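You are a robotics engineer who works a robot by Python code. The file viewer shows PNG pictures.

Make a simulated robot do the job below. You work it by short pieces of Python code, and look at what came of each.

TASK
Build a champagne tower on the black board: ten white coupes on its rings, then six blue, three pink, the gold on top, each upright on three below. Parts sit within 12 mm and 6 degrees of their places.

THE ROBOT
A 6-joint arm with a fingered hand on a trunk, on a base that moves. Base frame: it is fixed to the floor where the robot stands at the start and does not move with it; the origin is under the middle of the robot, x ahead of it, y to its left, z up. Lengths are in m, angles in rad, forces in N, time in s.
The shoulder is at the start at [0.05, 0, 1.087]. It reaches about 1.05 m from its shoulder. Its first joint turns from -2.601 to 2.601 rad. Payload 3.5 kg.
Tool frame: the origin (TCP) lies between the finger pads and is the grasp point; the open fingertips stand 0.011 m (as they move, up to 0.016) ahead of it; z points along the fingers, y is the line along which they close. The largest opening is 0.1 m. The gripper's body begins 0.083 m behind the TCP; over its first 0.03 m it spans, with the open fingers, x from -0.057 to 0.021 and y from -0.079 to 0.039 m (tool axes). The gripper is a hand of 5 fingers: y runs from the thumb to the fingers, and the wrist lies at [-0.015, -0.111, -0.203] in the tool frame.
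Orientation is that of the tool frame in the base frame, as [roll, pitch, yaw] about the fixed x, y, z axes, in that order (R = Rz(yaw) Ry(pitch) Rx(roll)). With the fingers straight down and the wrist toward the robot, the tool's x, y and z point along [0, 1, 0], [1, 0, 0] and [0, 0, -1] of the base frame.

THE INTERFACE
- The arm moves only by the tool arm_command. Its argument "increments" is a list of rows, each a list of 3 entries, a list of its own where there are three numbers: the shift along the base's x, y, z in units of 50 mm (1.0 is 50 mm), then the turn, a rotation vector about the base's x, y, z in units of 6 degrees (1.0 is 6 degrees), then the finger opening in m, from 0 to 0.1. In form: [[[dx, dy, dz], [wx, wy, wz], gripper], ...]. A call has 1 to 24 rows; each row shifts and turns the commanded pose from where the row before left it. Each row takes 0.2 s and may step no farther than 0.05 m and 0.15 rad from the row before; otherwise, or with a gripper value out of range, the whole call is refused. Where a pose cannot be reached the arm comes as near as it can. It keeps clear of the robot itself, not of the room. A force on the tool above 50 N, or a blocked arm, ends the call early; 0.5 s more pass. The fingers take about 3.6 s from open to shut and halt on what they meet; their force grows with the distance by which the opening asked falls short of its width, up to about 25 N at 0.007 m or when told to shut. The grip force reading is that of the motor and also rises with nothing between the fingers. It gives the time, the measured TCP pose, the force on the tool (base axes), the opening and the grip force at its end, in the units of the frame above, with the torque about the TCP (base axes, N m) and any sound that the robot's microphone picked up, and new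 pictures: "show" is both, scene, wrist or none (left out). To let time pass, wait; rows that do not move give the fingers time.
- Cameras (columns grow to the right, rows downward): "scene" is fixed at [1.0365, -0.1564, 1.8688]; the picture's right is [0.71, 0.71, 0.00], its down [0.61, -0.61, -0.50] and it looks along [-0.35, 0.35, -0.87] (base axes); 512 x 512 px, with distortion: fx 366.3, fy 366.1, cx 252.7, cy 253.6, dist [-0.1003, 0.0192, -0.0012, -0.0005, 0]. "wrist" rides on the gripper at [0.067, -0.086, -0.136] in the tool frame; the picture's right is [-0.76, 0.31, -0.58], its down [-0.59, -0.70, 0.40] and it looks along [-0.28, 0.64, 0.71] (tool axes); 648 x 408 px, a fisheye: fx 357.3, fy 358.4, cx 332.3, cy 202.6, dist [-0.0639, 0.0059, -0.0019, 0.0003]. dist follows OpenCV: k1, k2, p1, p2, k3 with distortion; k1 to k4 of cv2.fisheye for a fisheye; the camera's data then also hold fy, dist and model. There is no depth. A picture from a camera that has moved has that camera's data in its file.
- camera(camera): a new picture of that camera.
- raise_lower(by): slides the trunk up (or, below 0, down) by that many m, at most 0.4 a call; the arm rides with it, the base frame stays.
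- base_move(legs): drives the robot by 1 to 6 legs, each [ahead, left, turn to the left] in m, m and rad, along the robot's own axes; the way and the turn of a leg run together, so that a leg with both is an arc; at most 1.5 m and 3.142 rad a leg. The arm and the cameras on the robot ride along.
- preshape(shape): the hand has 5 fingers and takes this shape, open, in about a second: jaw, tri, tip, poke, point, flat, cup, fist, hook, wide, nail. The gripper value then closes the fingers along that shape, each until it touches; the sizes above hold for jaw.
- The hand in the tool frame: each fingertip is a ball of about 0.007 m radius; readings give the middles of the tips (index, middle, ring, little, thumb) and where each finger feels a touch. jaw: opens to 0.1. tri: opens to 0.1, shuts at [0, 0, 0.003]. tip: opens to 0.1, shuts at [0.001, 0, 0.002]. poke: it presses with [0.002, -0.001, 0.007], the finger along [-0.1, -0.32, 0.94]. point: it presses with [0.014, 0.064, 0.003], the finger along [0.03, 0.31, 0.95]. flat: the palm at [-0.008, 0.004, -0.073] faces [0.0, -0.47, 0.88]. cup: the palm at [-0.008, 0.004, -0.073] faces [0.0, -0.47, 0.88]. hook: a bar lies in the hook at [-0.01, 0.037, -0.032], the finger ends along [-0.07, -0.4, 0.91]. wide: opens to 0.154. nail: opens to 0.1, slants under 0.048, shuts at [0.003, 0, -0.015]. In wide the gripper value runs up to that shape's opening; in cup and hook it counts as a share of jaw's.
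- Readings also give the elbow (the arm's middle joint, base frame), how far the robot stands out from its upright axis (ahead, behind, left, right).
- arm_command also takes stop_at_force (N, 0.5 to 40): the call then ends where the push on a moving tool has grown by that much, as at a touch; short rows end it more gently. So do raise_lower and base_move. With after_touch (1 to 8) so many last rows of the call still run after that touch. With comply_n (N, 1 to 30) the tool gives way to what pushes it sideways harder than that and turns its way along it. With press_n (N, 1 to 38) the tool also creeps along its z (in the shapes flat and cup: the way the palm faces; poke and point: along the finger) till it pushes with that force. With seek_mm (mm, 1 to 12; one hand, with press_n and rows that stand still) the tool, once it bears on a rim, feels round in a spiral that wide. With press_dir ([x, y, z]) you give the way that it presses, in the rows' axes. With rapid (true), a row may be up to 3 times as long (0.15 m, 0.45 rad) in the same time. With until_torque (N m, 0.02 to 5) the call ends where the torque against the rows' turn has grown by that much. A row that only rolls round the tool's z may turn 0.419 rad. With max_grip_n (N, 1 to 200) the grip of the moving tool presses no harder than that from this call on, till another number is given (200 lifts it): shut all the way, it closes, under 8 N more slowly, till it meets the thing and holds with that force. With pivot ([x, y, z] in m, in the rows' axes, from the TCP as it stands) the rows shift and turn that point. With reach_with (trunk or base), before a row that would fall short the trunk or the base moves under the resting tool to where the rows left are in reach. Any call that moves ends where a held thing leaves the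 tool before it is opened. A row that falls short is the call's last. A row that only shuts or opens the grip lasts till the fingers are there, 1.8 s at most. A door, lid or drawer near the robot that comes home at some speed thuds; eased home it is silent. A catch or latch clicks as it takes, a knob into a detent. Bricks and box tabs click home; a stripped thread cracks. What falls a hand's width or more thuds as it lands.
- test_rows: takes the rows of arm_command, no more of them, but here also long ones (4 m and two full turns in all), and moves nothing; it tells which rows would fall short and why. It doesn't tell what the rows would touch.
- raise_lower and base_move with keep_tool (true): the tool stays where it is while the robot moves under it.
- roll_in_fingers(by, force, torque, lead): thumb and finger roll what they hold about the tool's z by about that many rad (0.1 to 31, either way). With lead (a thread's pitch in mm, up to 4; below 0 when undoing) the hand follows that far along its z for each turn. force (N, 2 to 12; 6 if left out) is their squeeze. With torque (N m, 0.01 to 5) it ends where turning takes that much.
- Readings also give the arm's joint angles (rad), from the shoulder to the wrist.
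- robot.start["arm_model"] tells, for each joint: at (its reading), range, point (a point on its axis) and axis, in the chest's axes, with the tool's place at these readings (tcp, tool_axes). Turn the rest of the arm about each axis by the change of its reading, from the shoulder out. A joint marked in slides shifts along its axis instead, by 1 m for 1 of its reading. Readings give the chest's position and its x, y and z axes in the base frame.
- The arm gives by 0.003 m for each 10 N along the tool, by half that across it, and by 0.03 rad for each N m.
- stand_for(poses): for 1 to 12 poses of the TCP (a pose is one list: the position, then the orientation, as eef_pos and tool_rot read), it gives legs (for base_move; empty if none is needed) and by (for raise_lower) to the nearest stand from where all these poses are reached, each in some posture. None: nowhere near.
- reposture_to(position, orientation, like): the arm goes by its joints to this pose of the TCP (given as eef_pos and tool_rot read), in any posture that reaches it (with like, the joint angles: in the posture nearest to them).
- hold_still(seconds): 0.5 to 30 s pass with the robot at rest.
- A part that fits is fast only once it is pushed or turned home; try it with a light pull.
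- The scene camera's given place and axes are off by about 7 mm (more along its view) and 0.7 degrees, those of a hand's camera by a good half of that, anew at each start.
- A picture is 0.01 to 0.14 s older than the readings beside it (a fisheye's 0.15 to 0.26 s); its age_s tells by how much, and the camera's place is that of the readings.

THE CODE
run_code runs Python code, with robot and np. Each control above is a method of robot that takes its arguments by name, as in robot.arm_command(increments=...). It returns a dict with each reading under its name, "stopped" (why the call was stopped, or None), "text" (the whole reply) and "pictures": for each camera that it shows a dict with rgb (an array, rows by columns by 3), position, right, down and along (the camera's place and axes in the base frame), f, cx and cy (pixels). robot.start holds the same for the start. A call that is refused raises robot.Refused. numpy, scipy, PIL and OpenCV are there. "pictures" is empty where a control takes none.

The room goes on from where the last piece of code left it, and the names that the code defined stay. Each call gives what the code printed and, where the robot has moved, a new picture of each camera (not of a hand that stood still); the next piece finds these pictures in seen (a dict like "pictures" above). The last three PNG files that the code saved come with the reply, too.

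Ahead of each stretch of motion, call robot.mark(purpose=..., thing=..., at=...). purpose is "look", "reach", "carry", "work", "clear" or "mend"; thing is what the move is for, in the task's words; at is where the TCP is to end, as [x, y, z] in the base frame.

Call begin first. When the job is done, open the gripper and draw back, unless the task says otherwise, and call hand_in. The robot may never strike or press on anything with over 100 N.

Request:
begin()

```text
The code runs in /workdir/runs/start0.
time_s: 0.0
eef_pos: [0.2497, 0.567, 1.0775]
tool_rot: [3.141, 0.003, 1.57]
ft_force: [0.2, -0.1, 0.9]
ft_torque: [-0.01, 0.0, 0.02]
finger_gap: 0.0999
grip_force: 0.1
shape: jaw
fingertips: [[0.0062, 0.0552, -0.0003], [-0.0109, 0.0565, 0.0046], [-0.0287, 0.0564, 0.0002], [-0.0424, 0.0532, -0.0213], [0.0, -0.0583, 0.0033]]
joint angles: [-1.408, 1.908, 0.0, 0.11, -0.646, -1.744, 1.241]
elbow: [0.1246, 0.4576, 1.2473]
trunk travel left (down, up): [-0.582, 0.128]
robot x, y, heading: [0.0007, 0.0006, 0.004]
stands out: [0.32, 0.31, 0.652, 0.31]
chest position: [-0.0015, 0.0016, 1.086]
chest axes: [[1.0, 0.0, 0.0016], [0.0, 1.0, -0.0019], [-0.0016, 0.0019, 1.0]]
at 0 s; pictures: scene, wrist
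```

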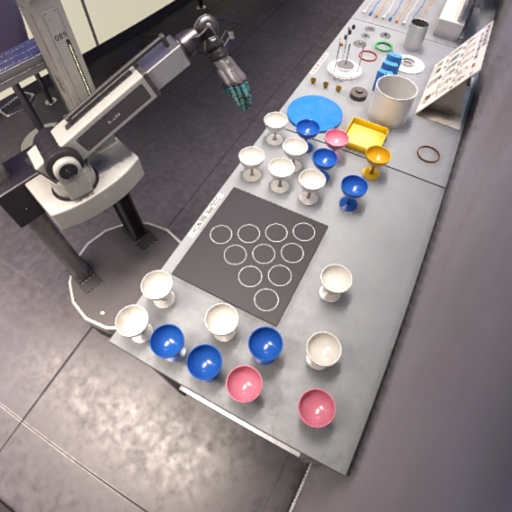

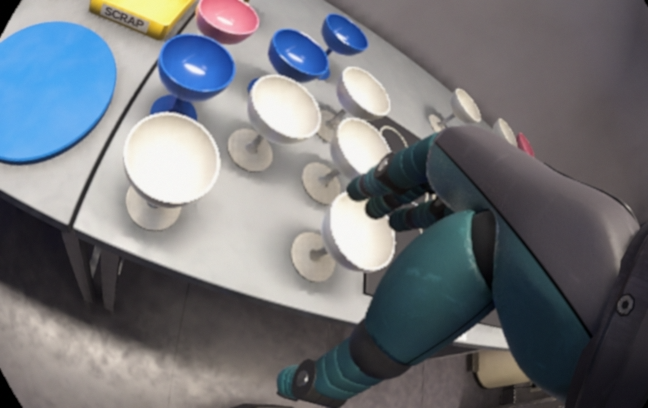

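```python
import json, cv2
from PIL import Image
s=robot.start
for k,v in s.items():
    if k=='pictures':
        for c,p in v.items():
            print(c,{a:b for a,b in p.items() if a!='rgb'})
    else: print(k,v)
sc=s['pictures']['scene']['rgb']
Image.fromarray(sc).resize((1536,1536),Image.LANCZOS).save('a.png')
Image.fromarray(s['pictures']['wrist']['rgb']).resize((1296,816),Image.LANCZOS).save('b.png')
print(dir(robot))
```

```text
stopped None
text time_s: 0.0
eef_pos: [0.2497, 0.567, 1.0775]
tool_rot: [3.141, 0.003, 1.57]
ft_force: [0.2, -0.1, 0.9]
ft_torque: [-0.01, 0.0, 0.02]
finger_gap: 0.0999
grip_force: 0.1
shape: jaw
fingertips: [[0.0062, 0.0552, -0.0003], [-0.0109, 0.0565, 0.0046], [-0.0287, 0.0564, 0.0002], [-0.0424, 0.0532, -0.0213], [0.0, -0.0583, 0.0033]]
joint angles: [-1.408, 1.908, 0.0, 0.11, -0.646, -1.744, 1.241]
elbow: [0.1246, 0.4576, 1.2473]
trunk travel left (down, up): [-0.582, 0.128]
robot x, y, heading: [0.0007, 0.0006, 0.004]
stands out: [0.32, 0.31, 0.652, 0.31]
chest position: [-0.0015, 0.0016, 1.086]
chest axes: [[1.0, 0.0, 0.0016], [0.0, 1.0, -0.0019], [-0.0016, 0.0019, 1.0]]
time_s 0.0
eef_pos [0.2497, 0.567, 1.0775]
tool_rot [3.141, 0.003, 1.57]
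ft_force [0.2, -0.1, 0.9]
ft_torque [-0.01, 0.0, 0.02]
finger_gap 0.0999
grip_force 0.1
shape jaw
fingertips [[0.0062, 0.0552, -0.0003], [-0.0109, 0.0565, 0.0046], [-0.0287, 0.0564, 0.0002], [-0.0424, 0.0532, -0.0213], [0.0, -0.0583, 0.0033]]
joint angles [-1.408, 1.908, 0.0, 0.11, -0.646, -1.744, 1.241]
elbow [0.1246, 0.4576, 1.2473]
trunk travel left (down, up) [-0.582, 0.128]
robot x, y, heading [0.0007, 0.0006, 0.004]
stands out [0.32, 0.31, 0.652, 0.31]
chest position [-0.0015, 0.0016, 1.086]
chest axes [[1.0, 0.0, 0.0016], [0.0, 1.0, -0.0019], [-0.0016, 0.0019, 1.0]]
scene {'position': array([ 1.0365, -0.1564,  1.8688]), 'right': array([0.7067, 0.7076, 0.    ]), 'down': array([ 0.6128, -0.612 , -0.4999]), 'along': array([-0.3537,  0.3532, -0.8661]), 'f': 366.3, 'cx': 252.7, 'cy': 253.6, 'fy': 366.1, 'dist': array([-0.1003,  0.0192, -0.0012, -0.0005,  0.    ]), 'model': 'radial', 'age_s': 0.116}
wrist {'position': array([0.1632, 0.6359, 1.2148]), 'right': array([ 0.3058, -0.7565,  0.5781]), 'down': array([-0.7022, -0.5893, -0.3996]), 'along': array([ 0.6429, -0.2837, -0.7114]), 'f': 357.3, 'cx': 332.3, 'cy': 202.6, 'fy': 358.4, 'dist': array([-0.0639,  0.0059, -0.0019,  0.0003]), 'model': 'fisheye', 'age_s': 0.175}
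arm_model {'at': [-1.40866, 1.90764, 0.0, 0.11048, -0.64612, -1.74341, 1.24006], 'range': [[-2.56563, 2.56563], [0.66323, 2.40855], [0.0, 0.0], [0.0, 0.33161], [-2.86234, 2.86234], [-2.00713, 2.00713], [-3.00197, 3.00197]], 'point': [[0.0515, -0.0018, -0.1298], [0.0517, -0.0021, 0.0002], [0.1068, 0.333, 0.1198], [0.1268, 0.4545, 0.1631], [0.1268, 0.4545, 0.1631], [0.1421, 0.5475, 0.1963], [0.1811, 0.5477, 0.1443]], 'axis': [[-0.0016, 0.0019, -1.0], [0.9869, -0.1615, -0.0019], [0.0, 0.0, 0.0], [0.153, 0.9308, 0.332], [0.153, 0.9308, 0.332], [0.7567, -0.3264, 0.5665], [0.5999, 0.0022, -0.8001]], 'slides': [False, False, False, True, False, False, False], 'tcp': [0.2528, 0.5631, -0.0069], 'tool_axes': [[0.0002, 1.0, 0.0028], [1.0, -0.0001, -0.0024], [-0.0024, 0.0028, -1.0]]}
['Refused', '__class__', '__delattr__', '__dict__', '__dir__', '__doc__', '__eq__', '__firstlineno__', '__format__', '__ge__', '__getattr__', '__getattribute__', '__getstate__', '__gt__', '__hash__', '__init__', '__init_subclass__', '__le__', '__lt__', '__module__', '__ne__', '__new__', '__reduce__', '__reduce_ex__', '__repr__', '__setattr__', '__sizeof__', '__static_attributes__', '__str__', '__subclasshook__', '__weakref__', '_answer', '_n', 'start']
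at 0 s; pictures: a.png, b.png
```

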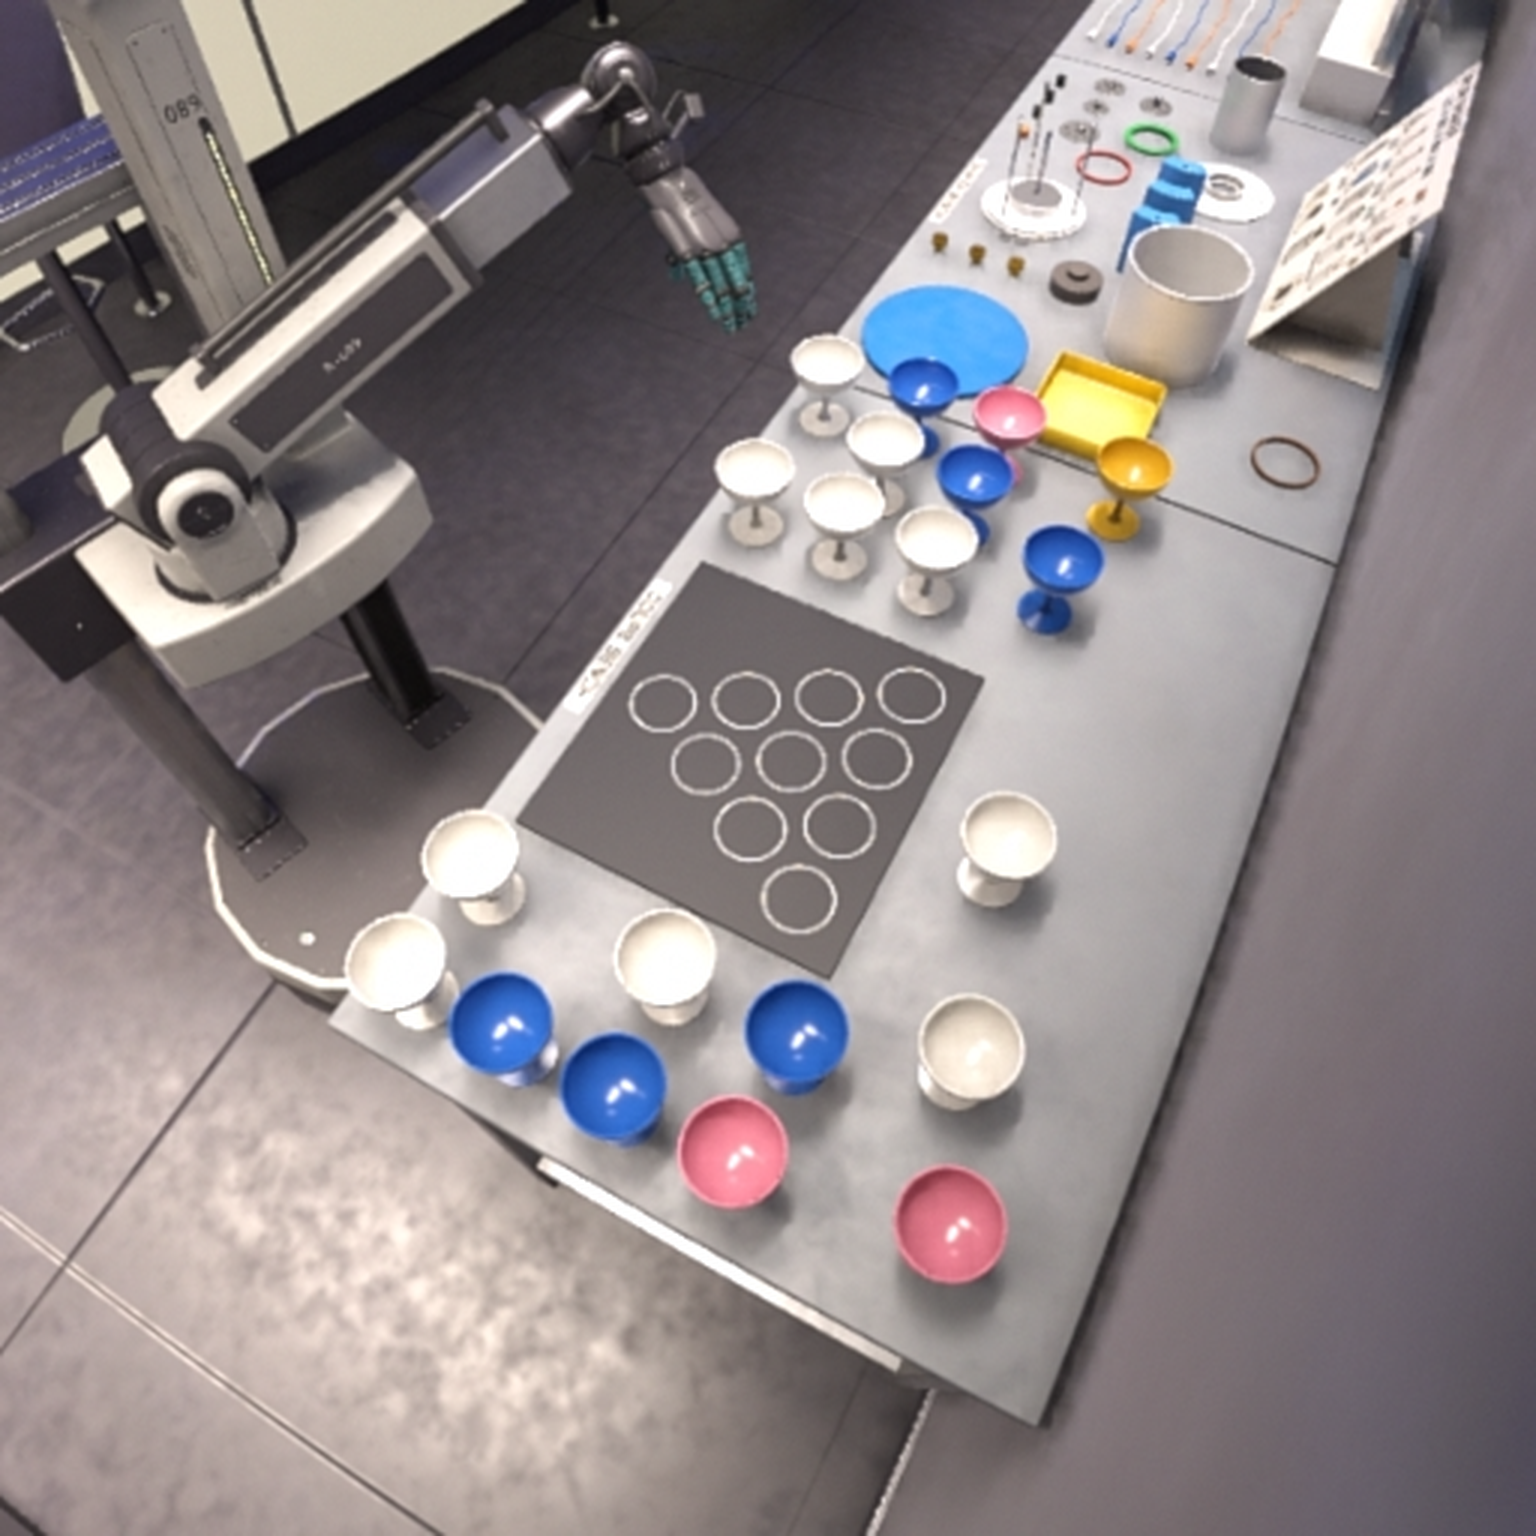

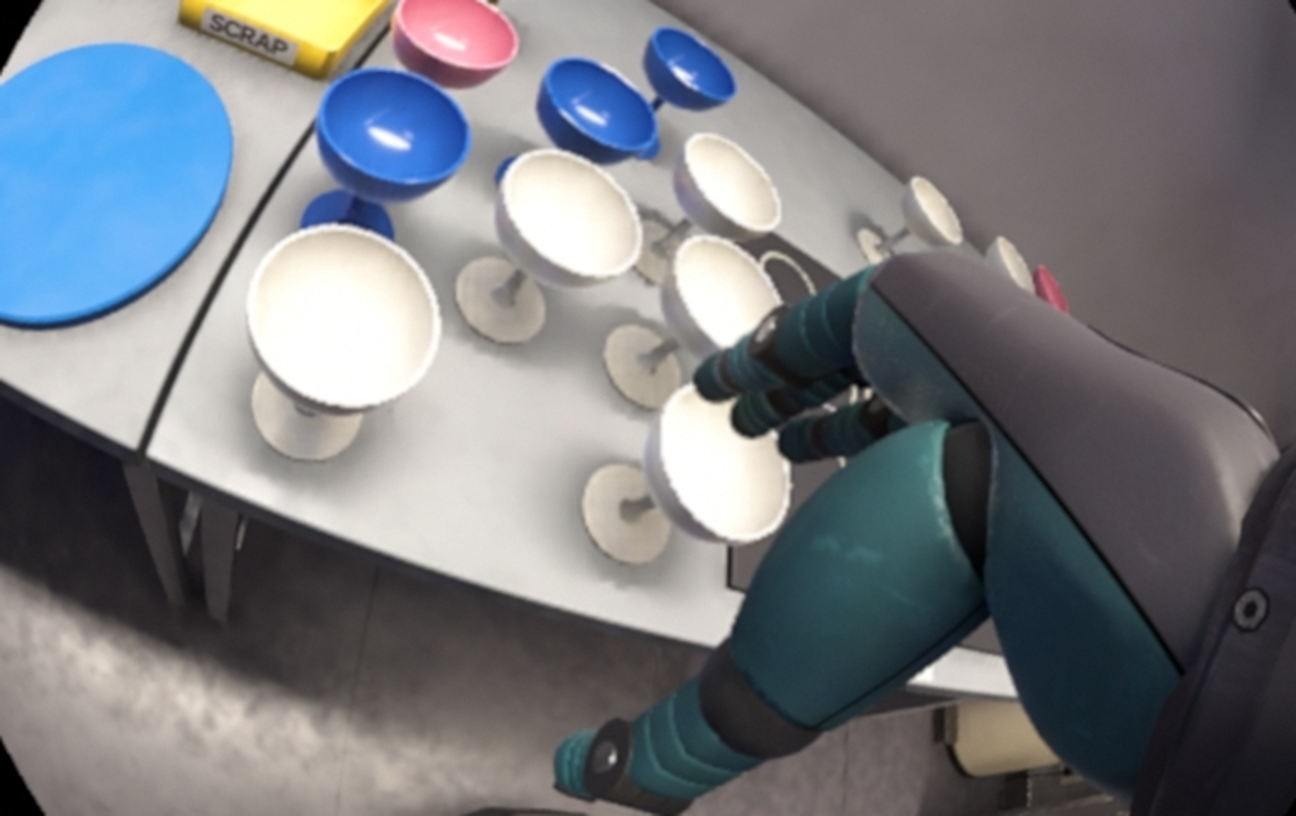

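```python
lib=r'''
import numpy as np, cv2, pickle
from PIL import Image, ImageDraw
from scipy.spatial.transform import Rotation as Rot
from scipy.optimize import least_squares
def camR(c):
    R=np.array([c['right'],c['down'],c['along']],float)
    u,_,vt=np.linalg.svd(R); return u@vt
def proj(c,P):
    P=np.atleast_2d(np.asarray(P,float)); q=(P-np.asarray(c['position']))@camR(c).T
    d=c['dist']
    if c['model']=='fisheye':
        r=np.hypot(q[:,0],q[:,1])+1e-12; th=np.arctan2(r,q[:,2])
        td=th*(1+d[0]*th**2+d[1]*th**4+d[2]*th**6+d[3]*th**8)
        x=td*q[:,0]/r; y=td*q[:,1]/r
    else:
        a=q[:,0]/q[:,2]; b=q[:,1]/q[:,2]; r2=a*a+b*b
        k=1+d[0]*r2+d[1]*r2**2+d[4]*r2**3
        x=a*k+2*d[2]*a*b+d[3]*(r2+2*a*a); y=b*k+d[2]*(r2+2*b*b)+2*d[3]*a*b
    return np.stack([c['f']*x+c['cx'],c['fy']*y+c['cy']],1)
def ray(c,uv):
    uv=np.atleast_2d(np.asarray(uv,float)); x=(uv[:,0]-c['cx'])/c['f']; y=(uv[:,1]-c['cy'])/c['fy']; d=c['dist']
    if c['model']=='fisheye':
        td=np.hypot(x,y)+1e-12; th=td.copy()
        for i in range(30): th=td/(1+d[0]*th**2+d[1]*th**4+d[2]*th**6+d[3]*th**8)
        q=np.stack([np.sin(th)*x/td,np.sin(th)*y/td,np.cos(th)],1)
    else:
        a=x.copy(); b=y.copy()
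        for i in range(30):
            r2=a*a+b*b; k=1+d[0]*r2+d[1]*r2**2+d[4]*r2**3
            a,b=(x-2*d[2]*a*b-d[3]*(r2+2*a*a))/k,(y-d[2]*(r2+2*b*b)-2*d[3]*a*b)/k
        q=np.stack([a,b,np.ones_like(a)],1); q/=np.linalg.norm(q,axis=1)[:,None]
    return q@camR(c)
def onz(c,uv,z):
    r=ray(c,uv); p=np.asarray(c['position']); return p+r*((z-p[2])/r[:,2])[:,None]
def tri(obs):
    A=np.zeros((3,3)); b=np.zeros(3); L=[]
    for c,uv in obs:
        r=ray(c,uv)[0]; M=np.eye(3)-np.outer(r,r); A+=M; b+=M@np.asarray(c['position']); L.append((M,np.asarray(c['position'])))
    P=np.linalg.solve(A,b); return P,[np.linalg.norm(M@(P-p)) for M,p in L]
def crop(c,box,k,name,curves=(),pts=()):
    img=c['rgb'] if isinstance(c,dict) else c
    x0,y0,x1,y1=box
    im=Image.fromarray(np.clip(img,0,255).astype(np.uint8)).crop(box).resize((int((x1-x0)*k),int((y1-y0)*k)),Image.BICUBIC)
    d=ImageDraw.Draw(im)
    for cv,col in curves:
        d.line([((u-x0+.5)*k,(v-y0+.5)*k) for u,v in cv],fill=col,width=1)
    for cv,col in pts:
        for u,v in cv:
            a,b=(u-x0+.5)*k,(v-y0+.5)*k; d.ellipse([a-1.5,b-1.5,a+1.5,b+1.5],fill=col)
    if name: im.save(name)
    return im
def circ(x,y,z,r,n=73):
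    t=np.linspace(0,2*np.pi,n); return np.stack([x+r*np.cos(t),y+r*np.sin(t),z+0*t],1)
'''
open('lib.py','w').write(lib); exec(lib)
np.set_printoptions(precision=4,suppress=True,linewidth=160)
S0=robot.start['pictures']['scene']; W0=robot.start['pictures']['wrist']
pairs={'w1rim':((827,358),(344,315)),'w1foot':((824,419),(307,410)),'w2rim':((755,463),(725,462)),'w2foot':((756,524),(628,513)),
'w3rim':((885,436),(571,213)),'w3foot':((879,497),(501,300)),'w4foot':((839,558),(643,367)),'w5rim':((937,534),(731,183)),'b1rim':((923,380),(394,126))}
for k,(a,b) in pairs.items():
    print(k,tri([(S0,np.array(a)/3-.5+1/6),(W0,np.array(b)/2-.5+.25)]))
ims=[robot.camera(camera='scene') for i in range(4)]
print(ims[0].keys(), ims[0]['text'])
a=[i['pictures']['scene']['rgb'].astype(float) for i in ims]
print(np.std(a[0]-a[1]))
```

```text
w1rim (array([0.32  , 0.68  , 0.9623]), [np.float64(0.0021075333463902147), np.float64(0.002107533346390117)])
w1foot (array([0.3208, 0.6803, 0.8629]), [np.float64(0.0016314623332682663), np.float64(0.0016314623332683439)])
w2rim (array([0.3855, 0.4904, 0.9613]), [np.float64(0.0022859334867732237), np.float64(0.0022859334867735364)])
w2foot (array([0.3893, 0.4883, 0.8638]), [np.float64(0.0025502495142668397), np.float64(0.0025502495142668293)])
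w3rim (array([0.4597, 0.6287, 0.9611]), [np.float64(0.0014532383928389909), np.float64(0.001453238392838827)])
w3foot (array([0.4637, 0.6277, 0.8636]), [np.float64(0.0018841864252590913), np.float64(0.0018841864252591527)])
w4foot (array([0.4956, 0.5208, 0.8628]), [np.float64(0.002029372780066157), np.float64(0.002029372780066215)])
w5rim (array([0.5993, 0.5555, 0.9597]), [np.float64(0.0002788197849270413), np.float64(0.00027881978492699675)])
b1rim (array([0.4281, 0.7334, 0.9617]), [np.float64(0.00098323644421262), np.float64(0.0009832364442127403)])
dict_keys(['stopped', 'text', 'taken', 'pictures']) taken
1.1342253635447586
at 0 s; pictures: none, as the robot has not moved
```

```python
def snap(cam,n=4):
    L=[robot.camera(camera=cam)['pictures'][cam] for i in range(n)]
    c=dict(L[-1]); c['rgb']=np.mean([l['rgb'].astype(np.float32) for l in L],0); return c
S0=snap('scene',6); W0=snap('wrist',6)
crop(S0,(225,100,405,225),8,'a.png')
crop(S0,(100,250,365,440),6,'b.png')
crop(W0,(110,0,500,300),4,'c.png')
```

```text
at 0 s; pictures: a.png, b.png, c.png
```

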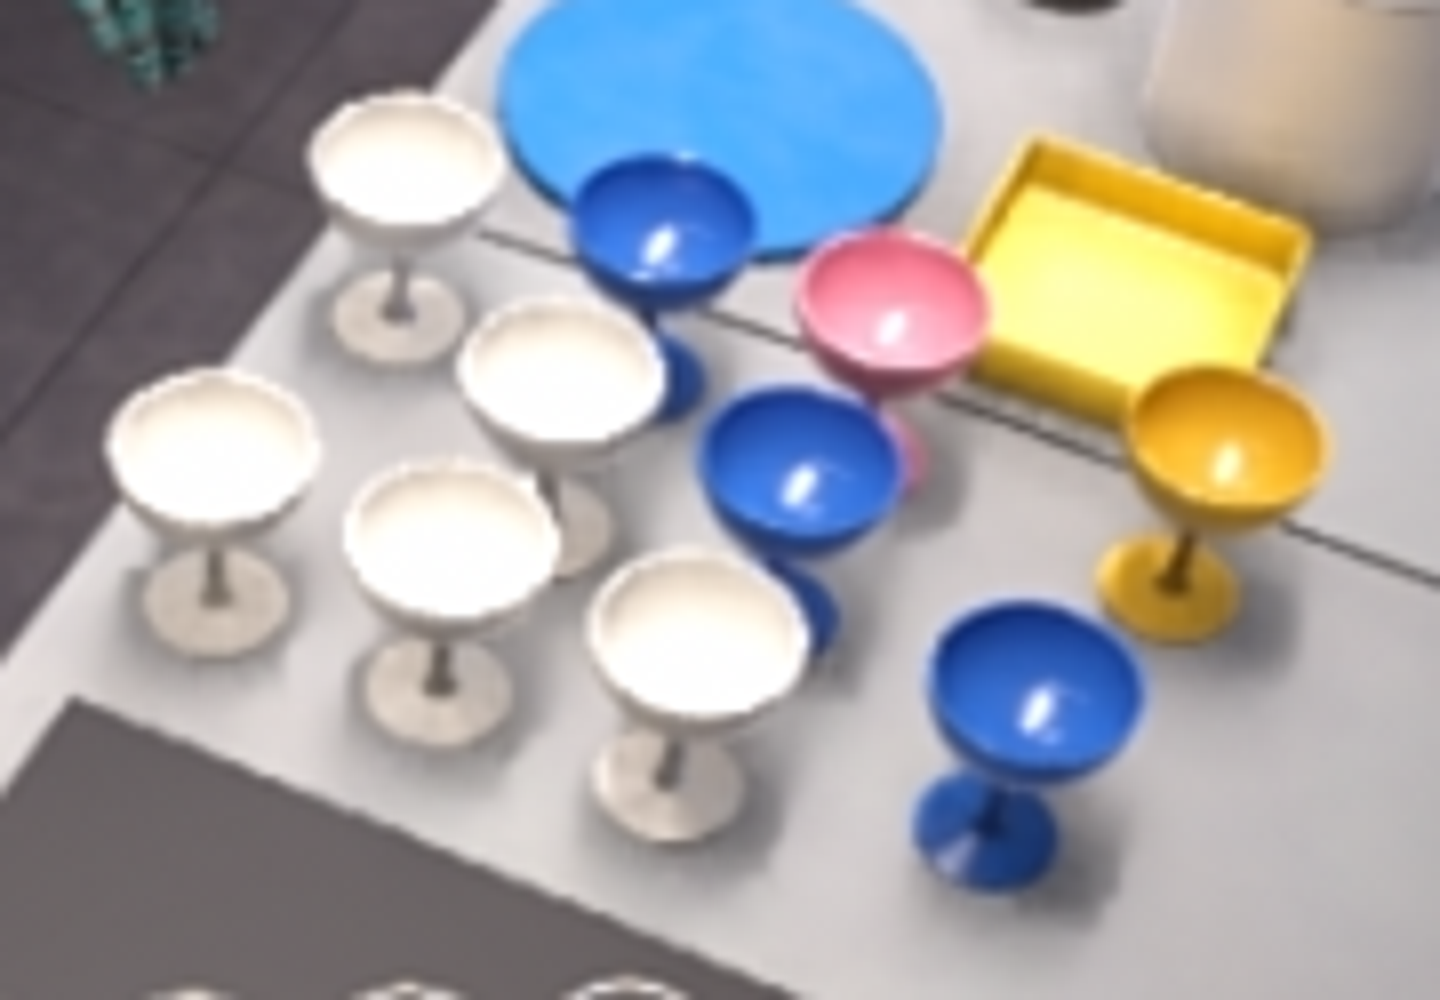

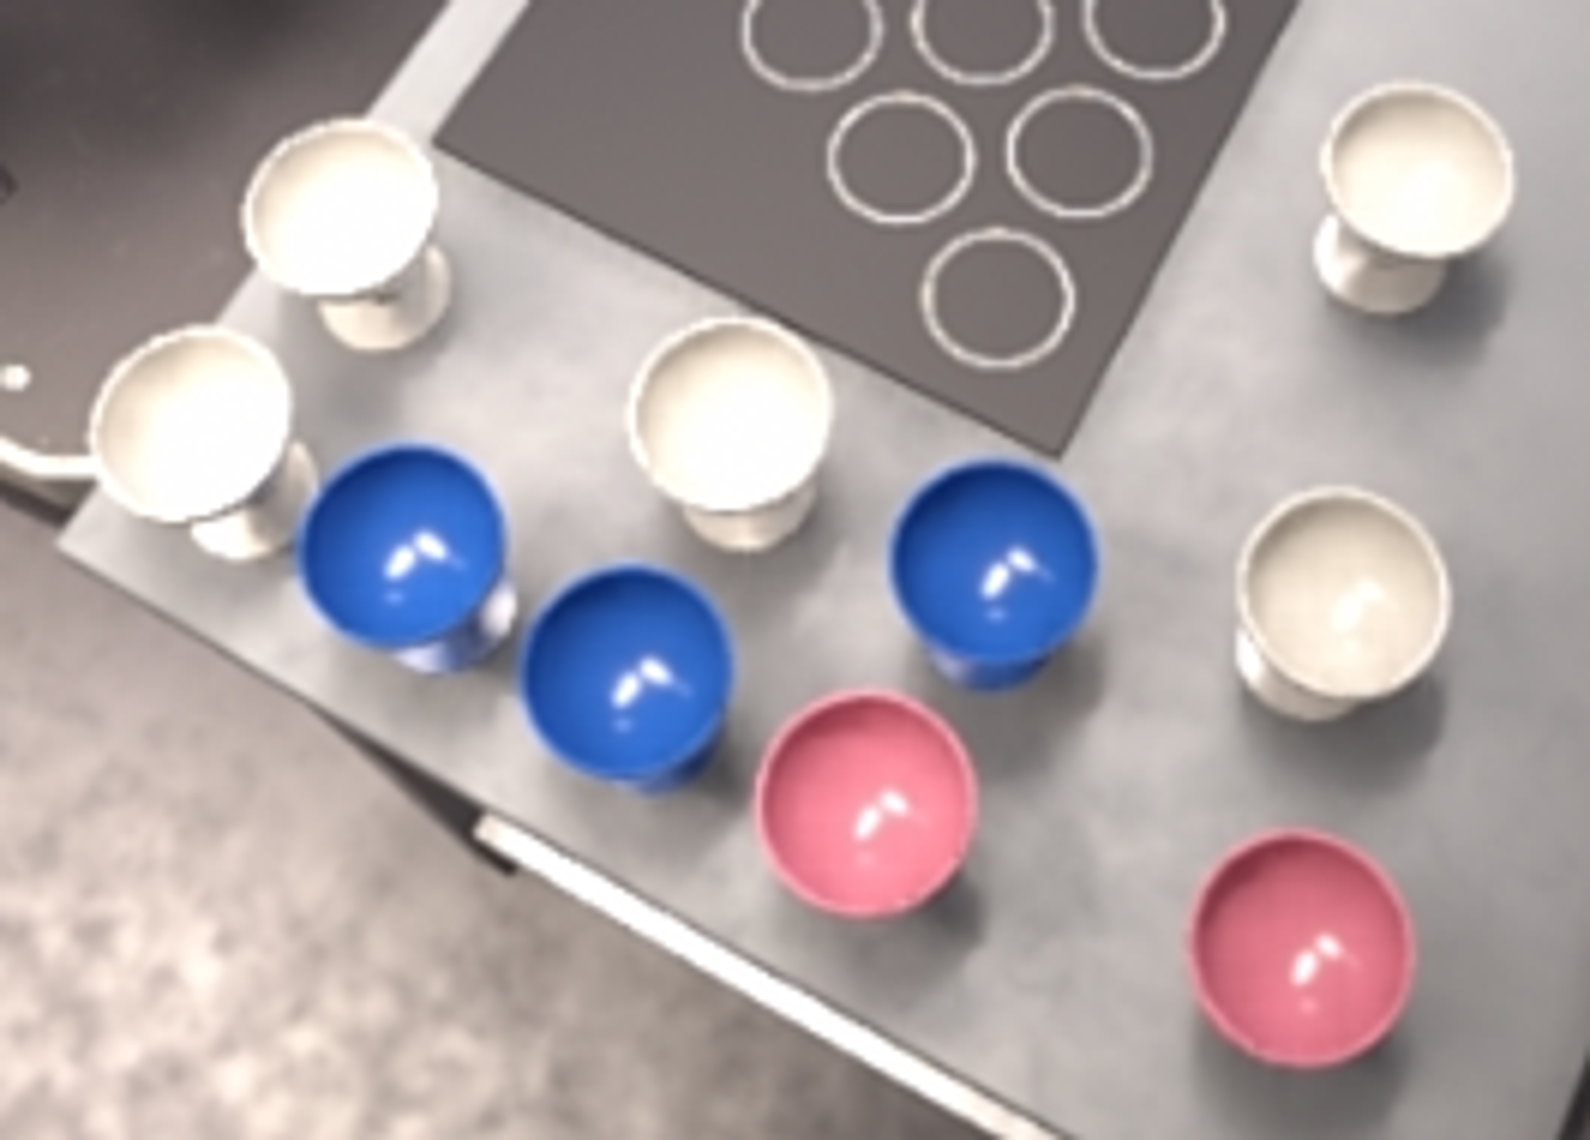

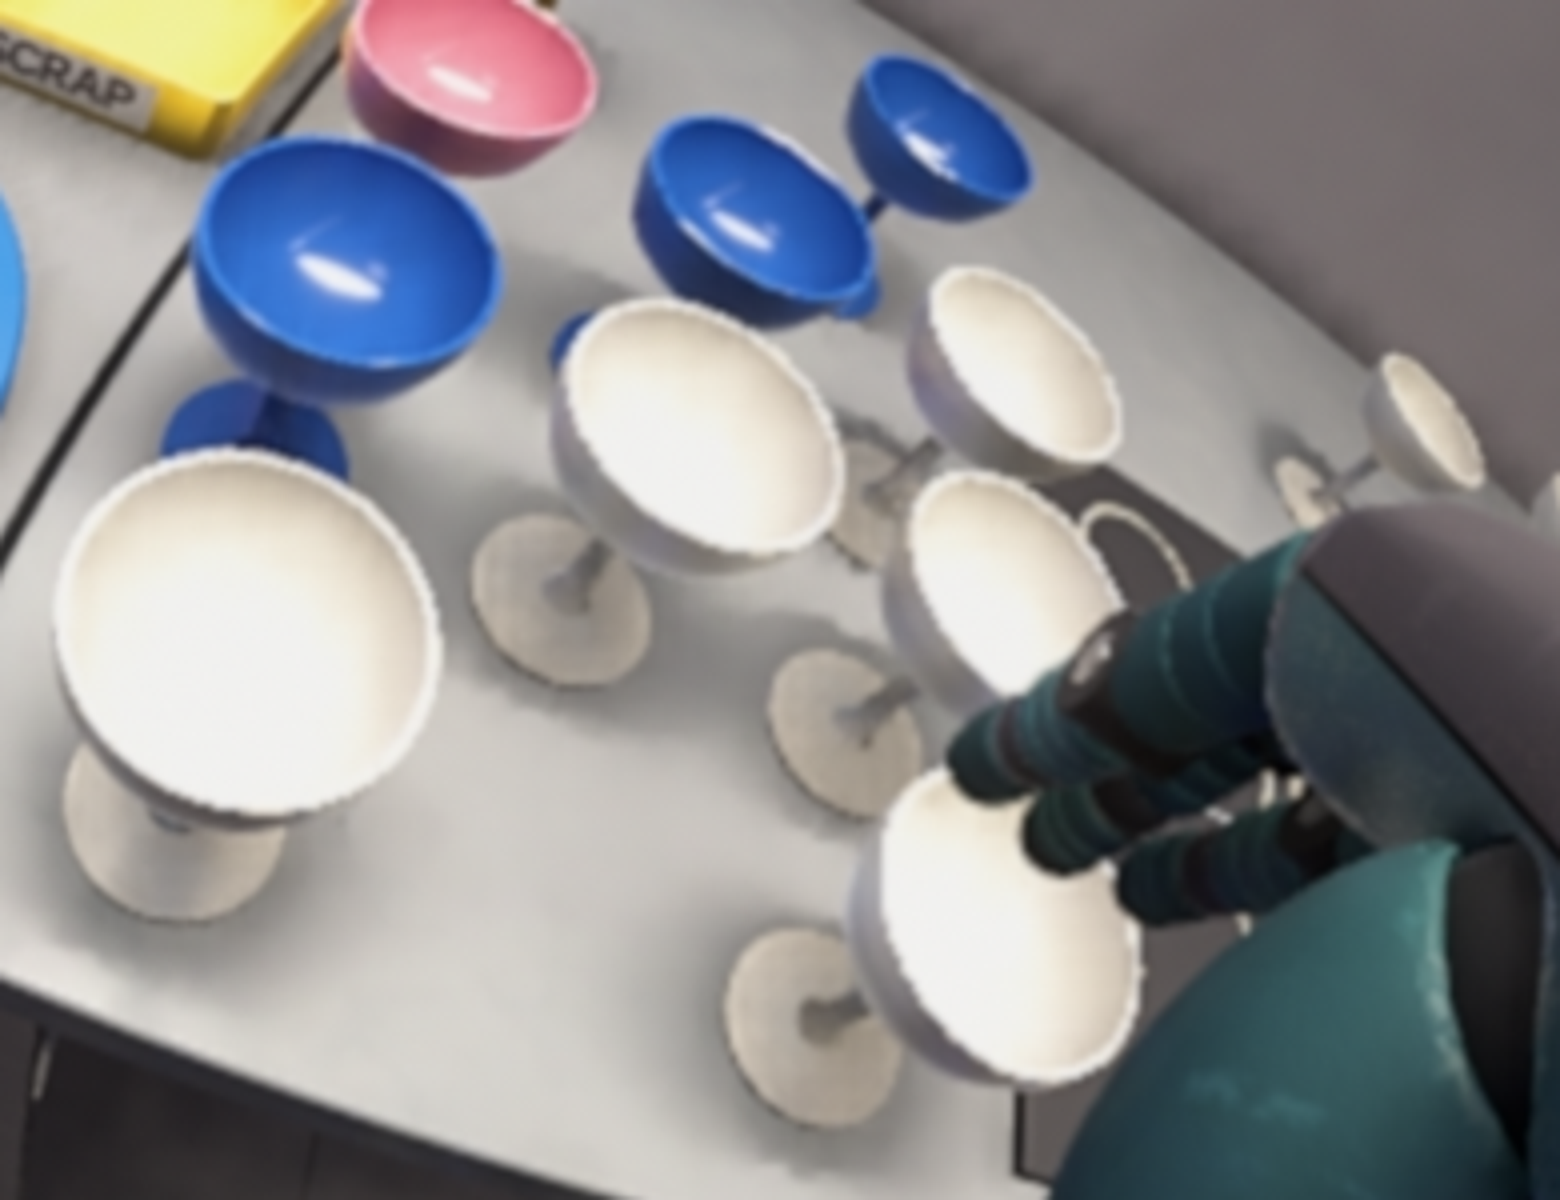

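```python
from scipy.ndimage import map_coordinates, gaussian_filter
def px(box,k,p): return np.array([box[0]+p[0]/k-.5,box[1]+p[1]/k-.5])
A=(225,100);B=(100,250)
rimpx={'w1':px(A,8,(408,157)),'w2':px(A,8,(214,446)),'w3':px(A,8,(562,370)),'w4':px(A,8,(452,538)),'w5':px(A,8,(698,633)),
'b1':px(A,8,(664,220)),'b2':px(A,8,(800,461)),'b3':px(A,8,(1035,686)),'p1':px(A,8,(895,299)),'g':px(A,8,(1227,437)),
'w6':px(B,6,(340,207)),'w7':px(B,6,(191,423)),'w8':px(B,6,(730,414)),'w9':px(B,6,(1418,171)),'w10':px(B,6,(1344,594)),
'b4':px(B,6,(403,546)),'b5':px(B,6,(627,673)),'b6':px(B,6,(995,560)),'p2':px(B,6,(867,803)),'p3':px(B,6,(1301,948))}
ZT=0.86; ZR=0.961
pos={k:onz(S0,v,ZR)[0,:2] for k,v in rimpx.items()}
for k,v in pos.items(): print(k,v)
ringpx=np.array([(662,703),(746,700),(829,697),(912,695),(706,764),(791,761),(877,758),(750,829),(839,825),(798,899)])/3-.5+1/6
rings0=onz(S0,ringpx,ZT+.003)[:,:2]
g=S0['rgb'].mean(2)
def samp(img,uv): return map_coordinates(img,[uv[:,1],uv[:,0]],order=1,mode='nearest')
from scipy.optimize import minimize
rings=[]
for r in rings0:
    f=lambda p:-samp(g,proj(S0,circ(p[0],p[1],ZT+.003,p[2],200))).mean()
    o=minimize(f,[*r,.036],method='Nelder-Mead',options=dict(initial_simplex=np.array([*r,.036])+np.vstack([np.zeros(3),np.eye(3)*.002]),xatol=1e-5))
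    rings.append(o.x)
rings=np.array(rings); print(rings)
from scipy.spatial.distance import pdist
print(np.sort(pdist(rings[:,:2]))[:18])
# orthophoto
xs=np.arange(0.2,1.25,.001); ys=np.arange(-.35,1.0,.001)
X,Y=np.meshgrid(xs[::-1],ys[::-1],indexing='ij')
uv=proj(S0,np.stack([X.ravel(),Y.ravel(),np.full(X.size,ZT)],1)).reshape(*X.shape,2).astype(np.float32)
o=cv2.remap(S0['rgb'],uv[...,0],uv[...,1],cv2.INTER_CUBIC).clip(0,255).astype(np.uint8)
for k,v in pos.items():
    c=(int((ys[-1]-v[1])*1000),int((xs[-1]-v[0])*1000)); cv2.circle(o,c,44,(0,255,0),1); cv2.putText(o,k,c,0,.7,(0,0,0),2)
Image.fromarray(o).save('a.png')
cur=[]
for k,v in pos.items(): cur+=[(proj(S0,circ(*v,ZR,.044)),'lime'),(proj(S0,circ(*v,ZT+.002,.032)),'red')]
crop(S0,(100,100,405,440),4.5,'b.png',cur)
```

```text
w1 [0.3197 0.6786]
w2 [0.388  0.4843]
w3 [0.4621 0.6245]
w4 [0.4957 0.5172]
w5 [0.6019 0.5504]
b1 [0.4306 0.7305]
b2 [0.5699 0.6564]
b3 [0.7167 0.6273]
p1 [0.5365 0.7655]
g [0.6909 0.8029]
w6 [ 0.5466 -0.0423]
w7 [ 0.5833 -0.1539]
w8 [0.746  0.0176]
w9 [0.8839 0.3216]
w10 [0.9866 0.145 ]
b4 [ 0.6919 -0.1213]
b5 [ 0.799 -0.089]
b6 [0.8724 0.0526]
p2 [ 0.9059 -0.0554]
p3 [1.0663 0.0248]
[[0.4986 0.2319 0.035 ]
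 [0.5605 0.2988 0.035 ]
 [0.6216 0.3651 0.035 ]
 [0.6838 0.4322 0.0349]
 [0.5873 0.2121 0.035 ]
 [0.6485 0.2781 0.035 ]
 [0.7106 0.3452 0.0351]
 [0.6747 0.1916 0.0351]
 [0.7368 0.2585 0.035 ]
 [0.7635 0.1713 0.0351]]
[0.0898 0.09   0.0902 0.0904 0.0904 0.0905 0.0906 0.0908 0.0909 0.091  0.0911 0.0911 0.0912 0.0912 0.0912 0.0913 0.0914 0.0915]
at 0 s; pictures: a.png, b.png
```

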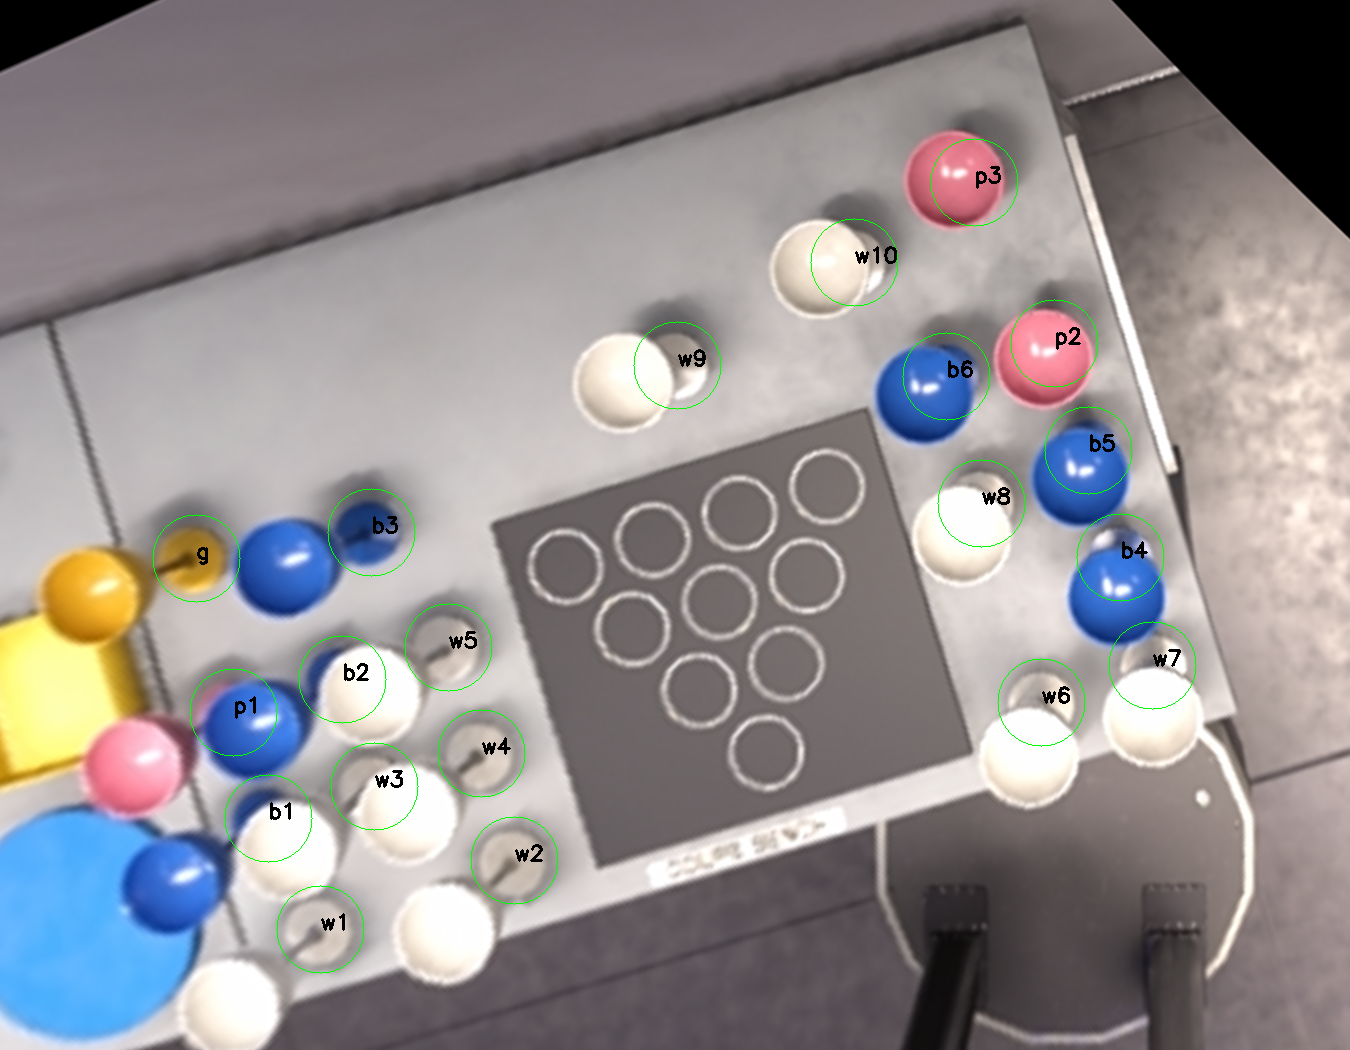

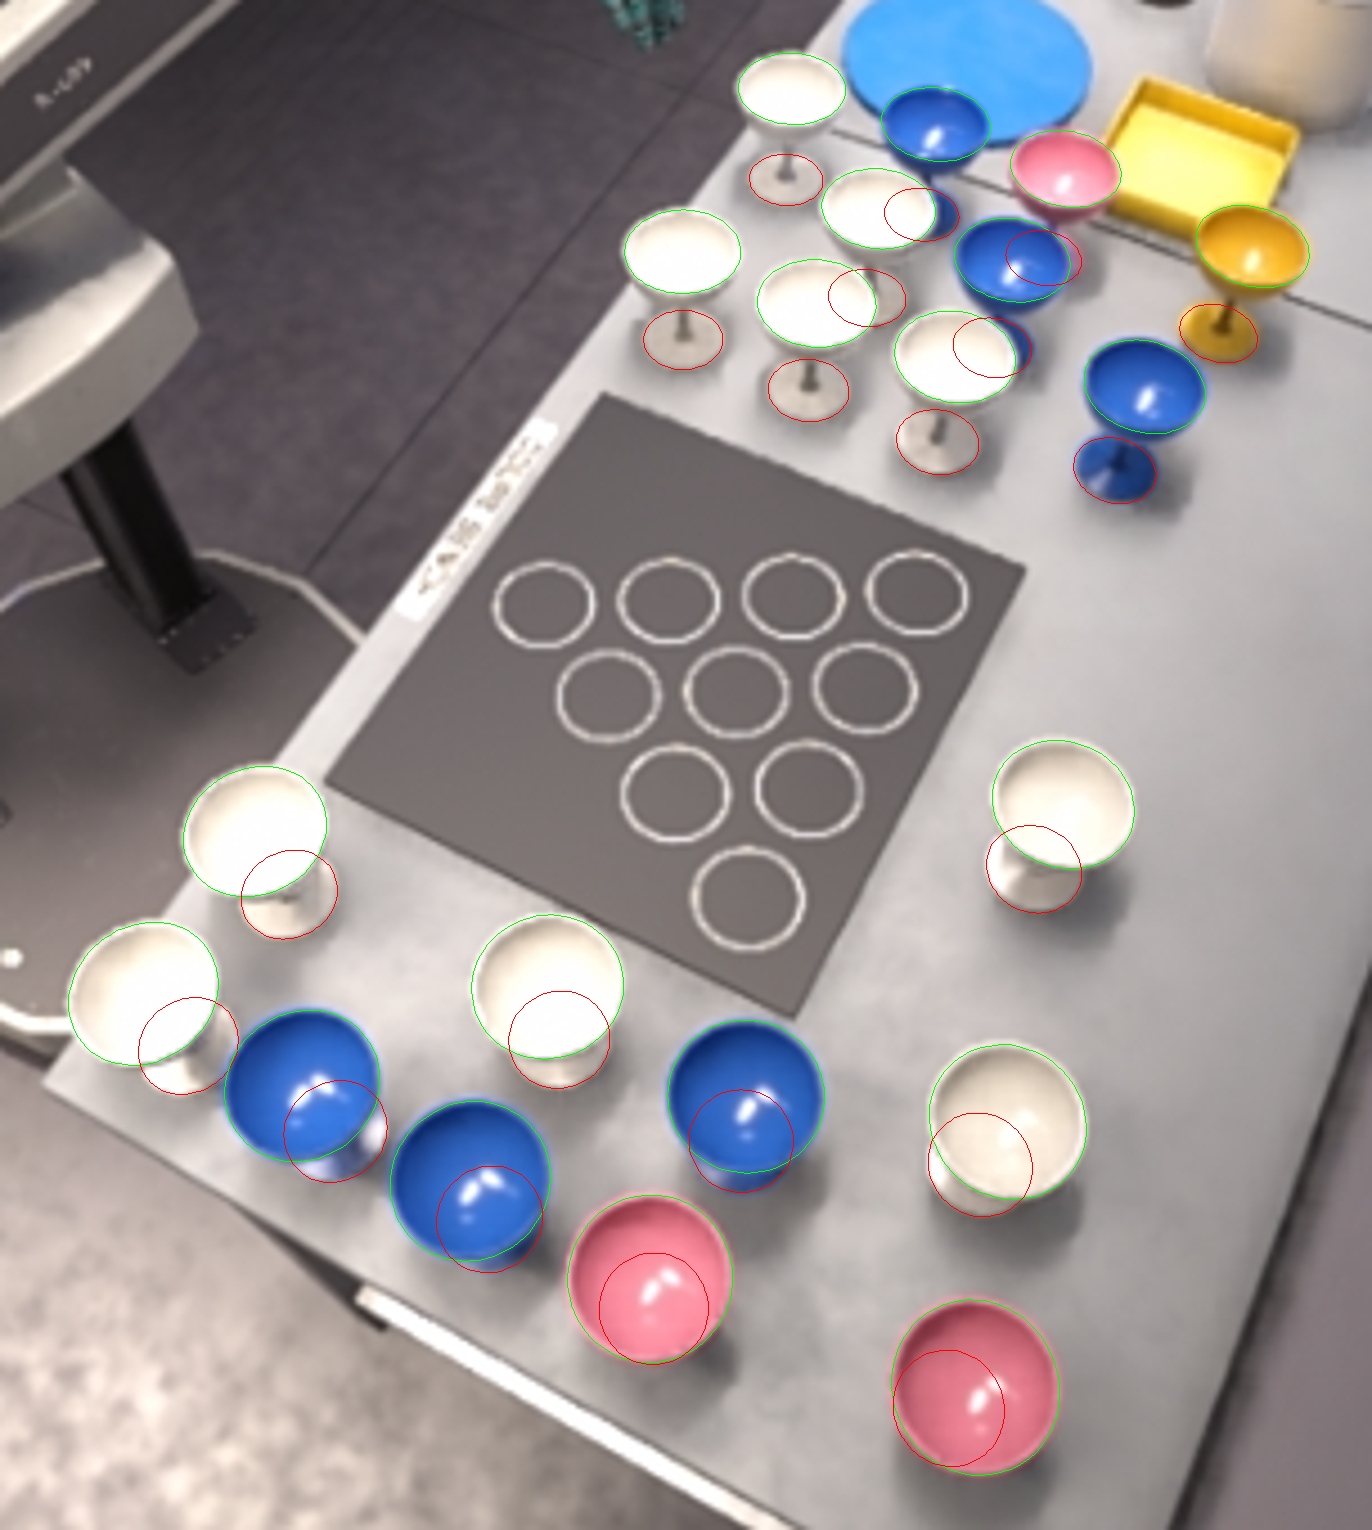

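```python
lib2=r'''
from scipy.ndimage import map_coordinates, gaussian_filter, gaussian_filter1d
G=dict(R=.044,H=.100,D=.043,RF=.032,HF=.002)
def prof(d): return G['R']*np.sqrt(np.clip(1-(d/G['D'])**2,0,1))
def occluded(c,P,cups,skip=None,margin=.002):
    # cups: name -> (x,y,zfoot)
    o=np.asarray(c['position']); occ=np.zeros(len(P),bool)
    for k,(x,y,z0) in cups.items():
        if k==skip: continue
        lv=[(z0+G['H']-d,prof(d)) for d in np.linspace(0,G['D']*.98,12)]+[(z0+h,.005) for h in np.linspace(.008,.057,12)]+[(z0+.003,G['RF'])]
        for z,r in lv:
            t=(z-o[2])/(P[:,2]-o[2]); q=o+(P-o)*t[:,None]
            occ|=(t>0)&(z>P[:,2]+.0015)&(np.hypot(q[:,0]-x,q[:,1]-y)<r+margin)
    return occ
def sampc(img,uv):
    return np.stack([map_coordinates(img[...,i],[uv[...,1],uv[...,0]],order=1,mode='nearest') for i in range(3)],-1)
def edges(c,P,ok,w,kind='edge',mask=None,thr=5):
    # P: closed curve (n,3) counter-clockwise; gives edge pixels
    uv=proj(c,P); t=np.roll(uv,-1,0)-np.roll(uv,1,0); t/=np.linalg.norm(t,axis=1)[:,None]
    n=np.stack([t[:,1],-t[:,0]],1); n*=np.sign(((uv-uv.mean(0))*n).sum(1))[:,None]
    h,wd=c['rgb'].shape[:2]
    ok=ok&(uv[:,0]>w+2)&(uv[:,0]<wd-w-3)&(uv[:,1]>w+2)&(uv[:,1]<h-w-3)
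    if mask is not None:
        ok&=~mask[np.clip(uv[:,1],0,h-1).astype(int),np.clip(uv[:,0],0,wd-1).astype(int)]
    s=np.arange(-w-2,w+2.01,.25); out=[]; img=np.asarray(c['rgb'],np.float32)
    idx=np.where(ok)[0]
    if len(idx)==0: return np.zeros((0,2))
    V=sampc(img,uv[idx,None,:]+s[None,:,None]*n[idx,None,:])
    if kind=='ridge': Gd=-gaussian_filter1d(V.mean(2),4,axis=1,order=2,mode='nearest')*16
    elif kind=='bright': Gd=-gaussian_filter1d(V.mean(2),2,axis=1,order=1,mode='nearest')*4
    else: Gd=np.linalg.norm(gaussian_filter1d(V,2,axis=1,order=1,mode='nearest'),axis=2)*4/1.732
    for g,i in zip(Gd,idx):
        j=8+np.argmax(g[8:-8])
        if g[j]<thr or g[j]<g[j-1] or g[j]<g[j+1]: continue
        dd=.5*(g[j-1]-g[j+1])/(g[j-1]-2*g[j]+g[j+1]-1e-9)
        out.append(uv[i]+n[i]*(s[j]+dd*.25))
    return np.array(out).reshape(-1,2)
def cres(c,E,C,r,N=None):
    # pixel residual of edge pixels E against the circle (centre C, radius r, normal N)
    N=np.array([0,0,1.]) if N is None else N
    o=np.asarray(c['position']); d=ray(c,E); q=o+d*(((C-o)@N)/(d@N))[:,None]-C
    u=q/np.linalg.norm(q,axis=1)[:,None]; a=proj(c,C+u*r); b=proj(c,C+u*r+np.cross(N,u)*1e-4)
    t=b-a; t/=np.linalg.norm(t,axis=1)[:,None]
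    return (E-a)[:,0]*t[:,1]-(E-a)[:,1]*t[:,0]
'''
open('lib2.py','w').write(lib2); exec(lib2)
cups={k:(*v,ZT) for k,v in pos.items()}
C=(110,0)
wp={'w1':(248,630),'w3':(703,428),'w5':(1024,365),'b1':(348,252),'b2':(760,208),'b3':(946,128),'w2':(1010,922),'w4':(1020,592),'w9':(1432,420)}
cur=[]
for k,p in wp.items():
    q=onz(W0,px(C,4,p),ZR)[0]; print(k,q[:2]-pos[k])
    cur.append((proj(W0,circ(q[0],q[1],ZR,.044)),'lime'))
    for d in (.01,.02,.03,.038): cur.append((proj(W0,circ(q[0],q[1],ZR-d,prof(d))),'orange'))
    cur.append((proj(W0,circ(q[0],q[1],ZT+.002,.032)),'red'))
crop(W0,(110,0,500,300),4,'a.png',cur)
crop(S0,(180,5,270,120),10,'b.png')
def TR(r): return np.array(r['eef_pos']),Rot.from_euler('xyz',r['tool_rot']).as_matrix()
p0,R0=TR(robot.start)
tips=np.array(robot.start['fingertips'])@R0.T+p0
cur=[]
for t in tips:
    d=t-W0['position']; d/=np.linalg.norm(d); a=np.cross(d,[0,0,1]); a/=np.linalg.norm(a); b=np.cross(d,a); th=np.linspace(0,6.3,40)[:,None]
    cur.append((proj(W0,t+.007*(a*np.cos(th)+b*np.sin(th))),'red'))
cur.append((proj(W0,circ(p0[0],p0[1]-.002,p0[2]+.004,.044)),'lime'));cur.append((proj(W0,circ(p0[0],p0[1]-.002,p0[2]+.004-.098,.032)),'lime'))
Wb=dict(W0); Wb['rgb']=255*(W0['rgb']/255)**.6
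crop(Wb,(250,110,600,408),4,'c.png',cur)
```

```text
w1 [0.0026 0.0038]
w3 [-0.0013  0.0052]
w5 [-0.0029  0.0057]
b1 [-0.0008  0.0046]
b2 [-0.0031  0.0056]
b3 [-0.0071  0.0057]
w2 [-0.      0.0081]
w4 [-0.0005  0.0076]
w9 [-0.012   0.0102]
at 0 s; pictures: a.png, b.png, c.png
```

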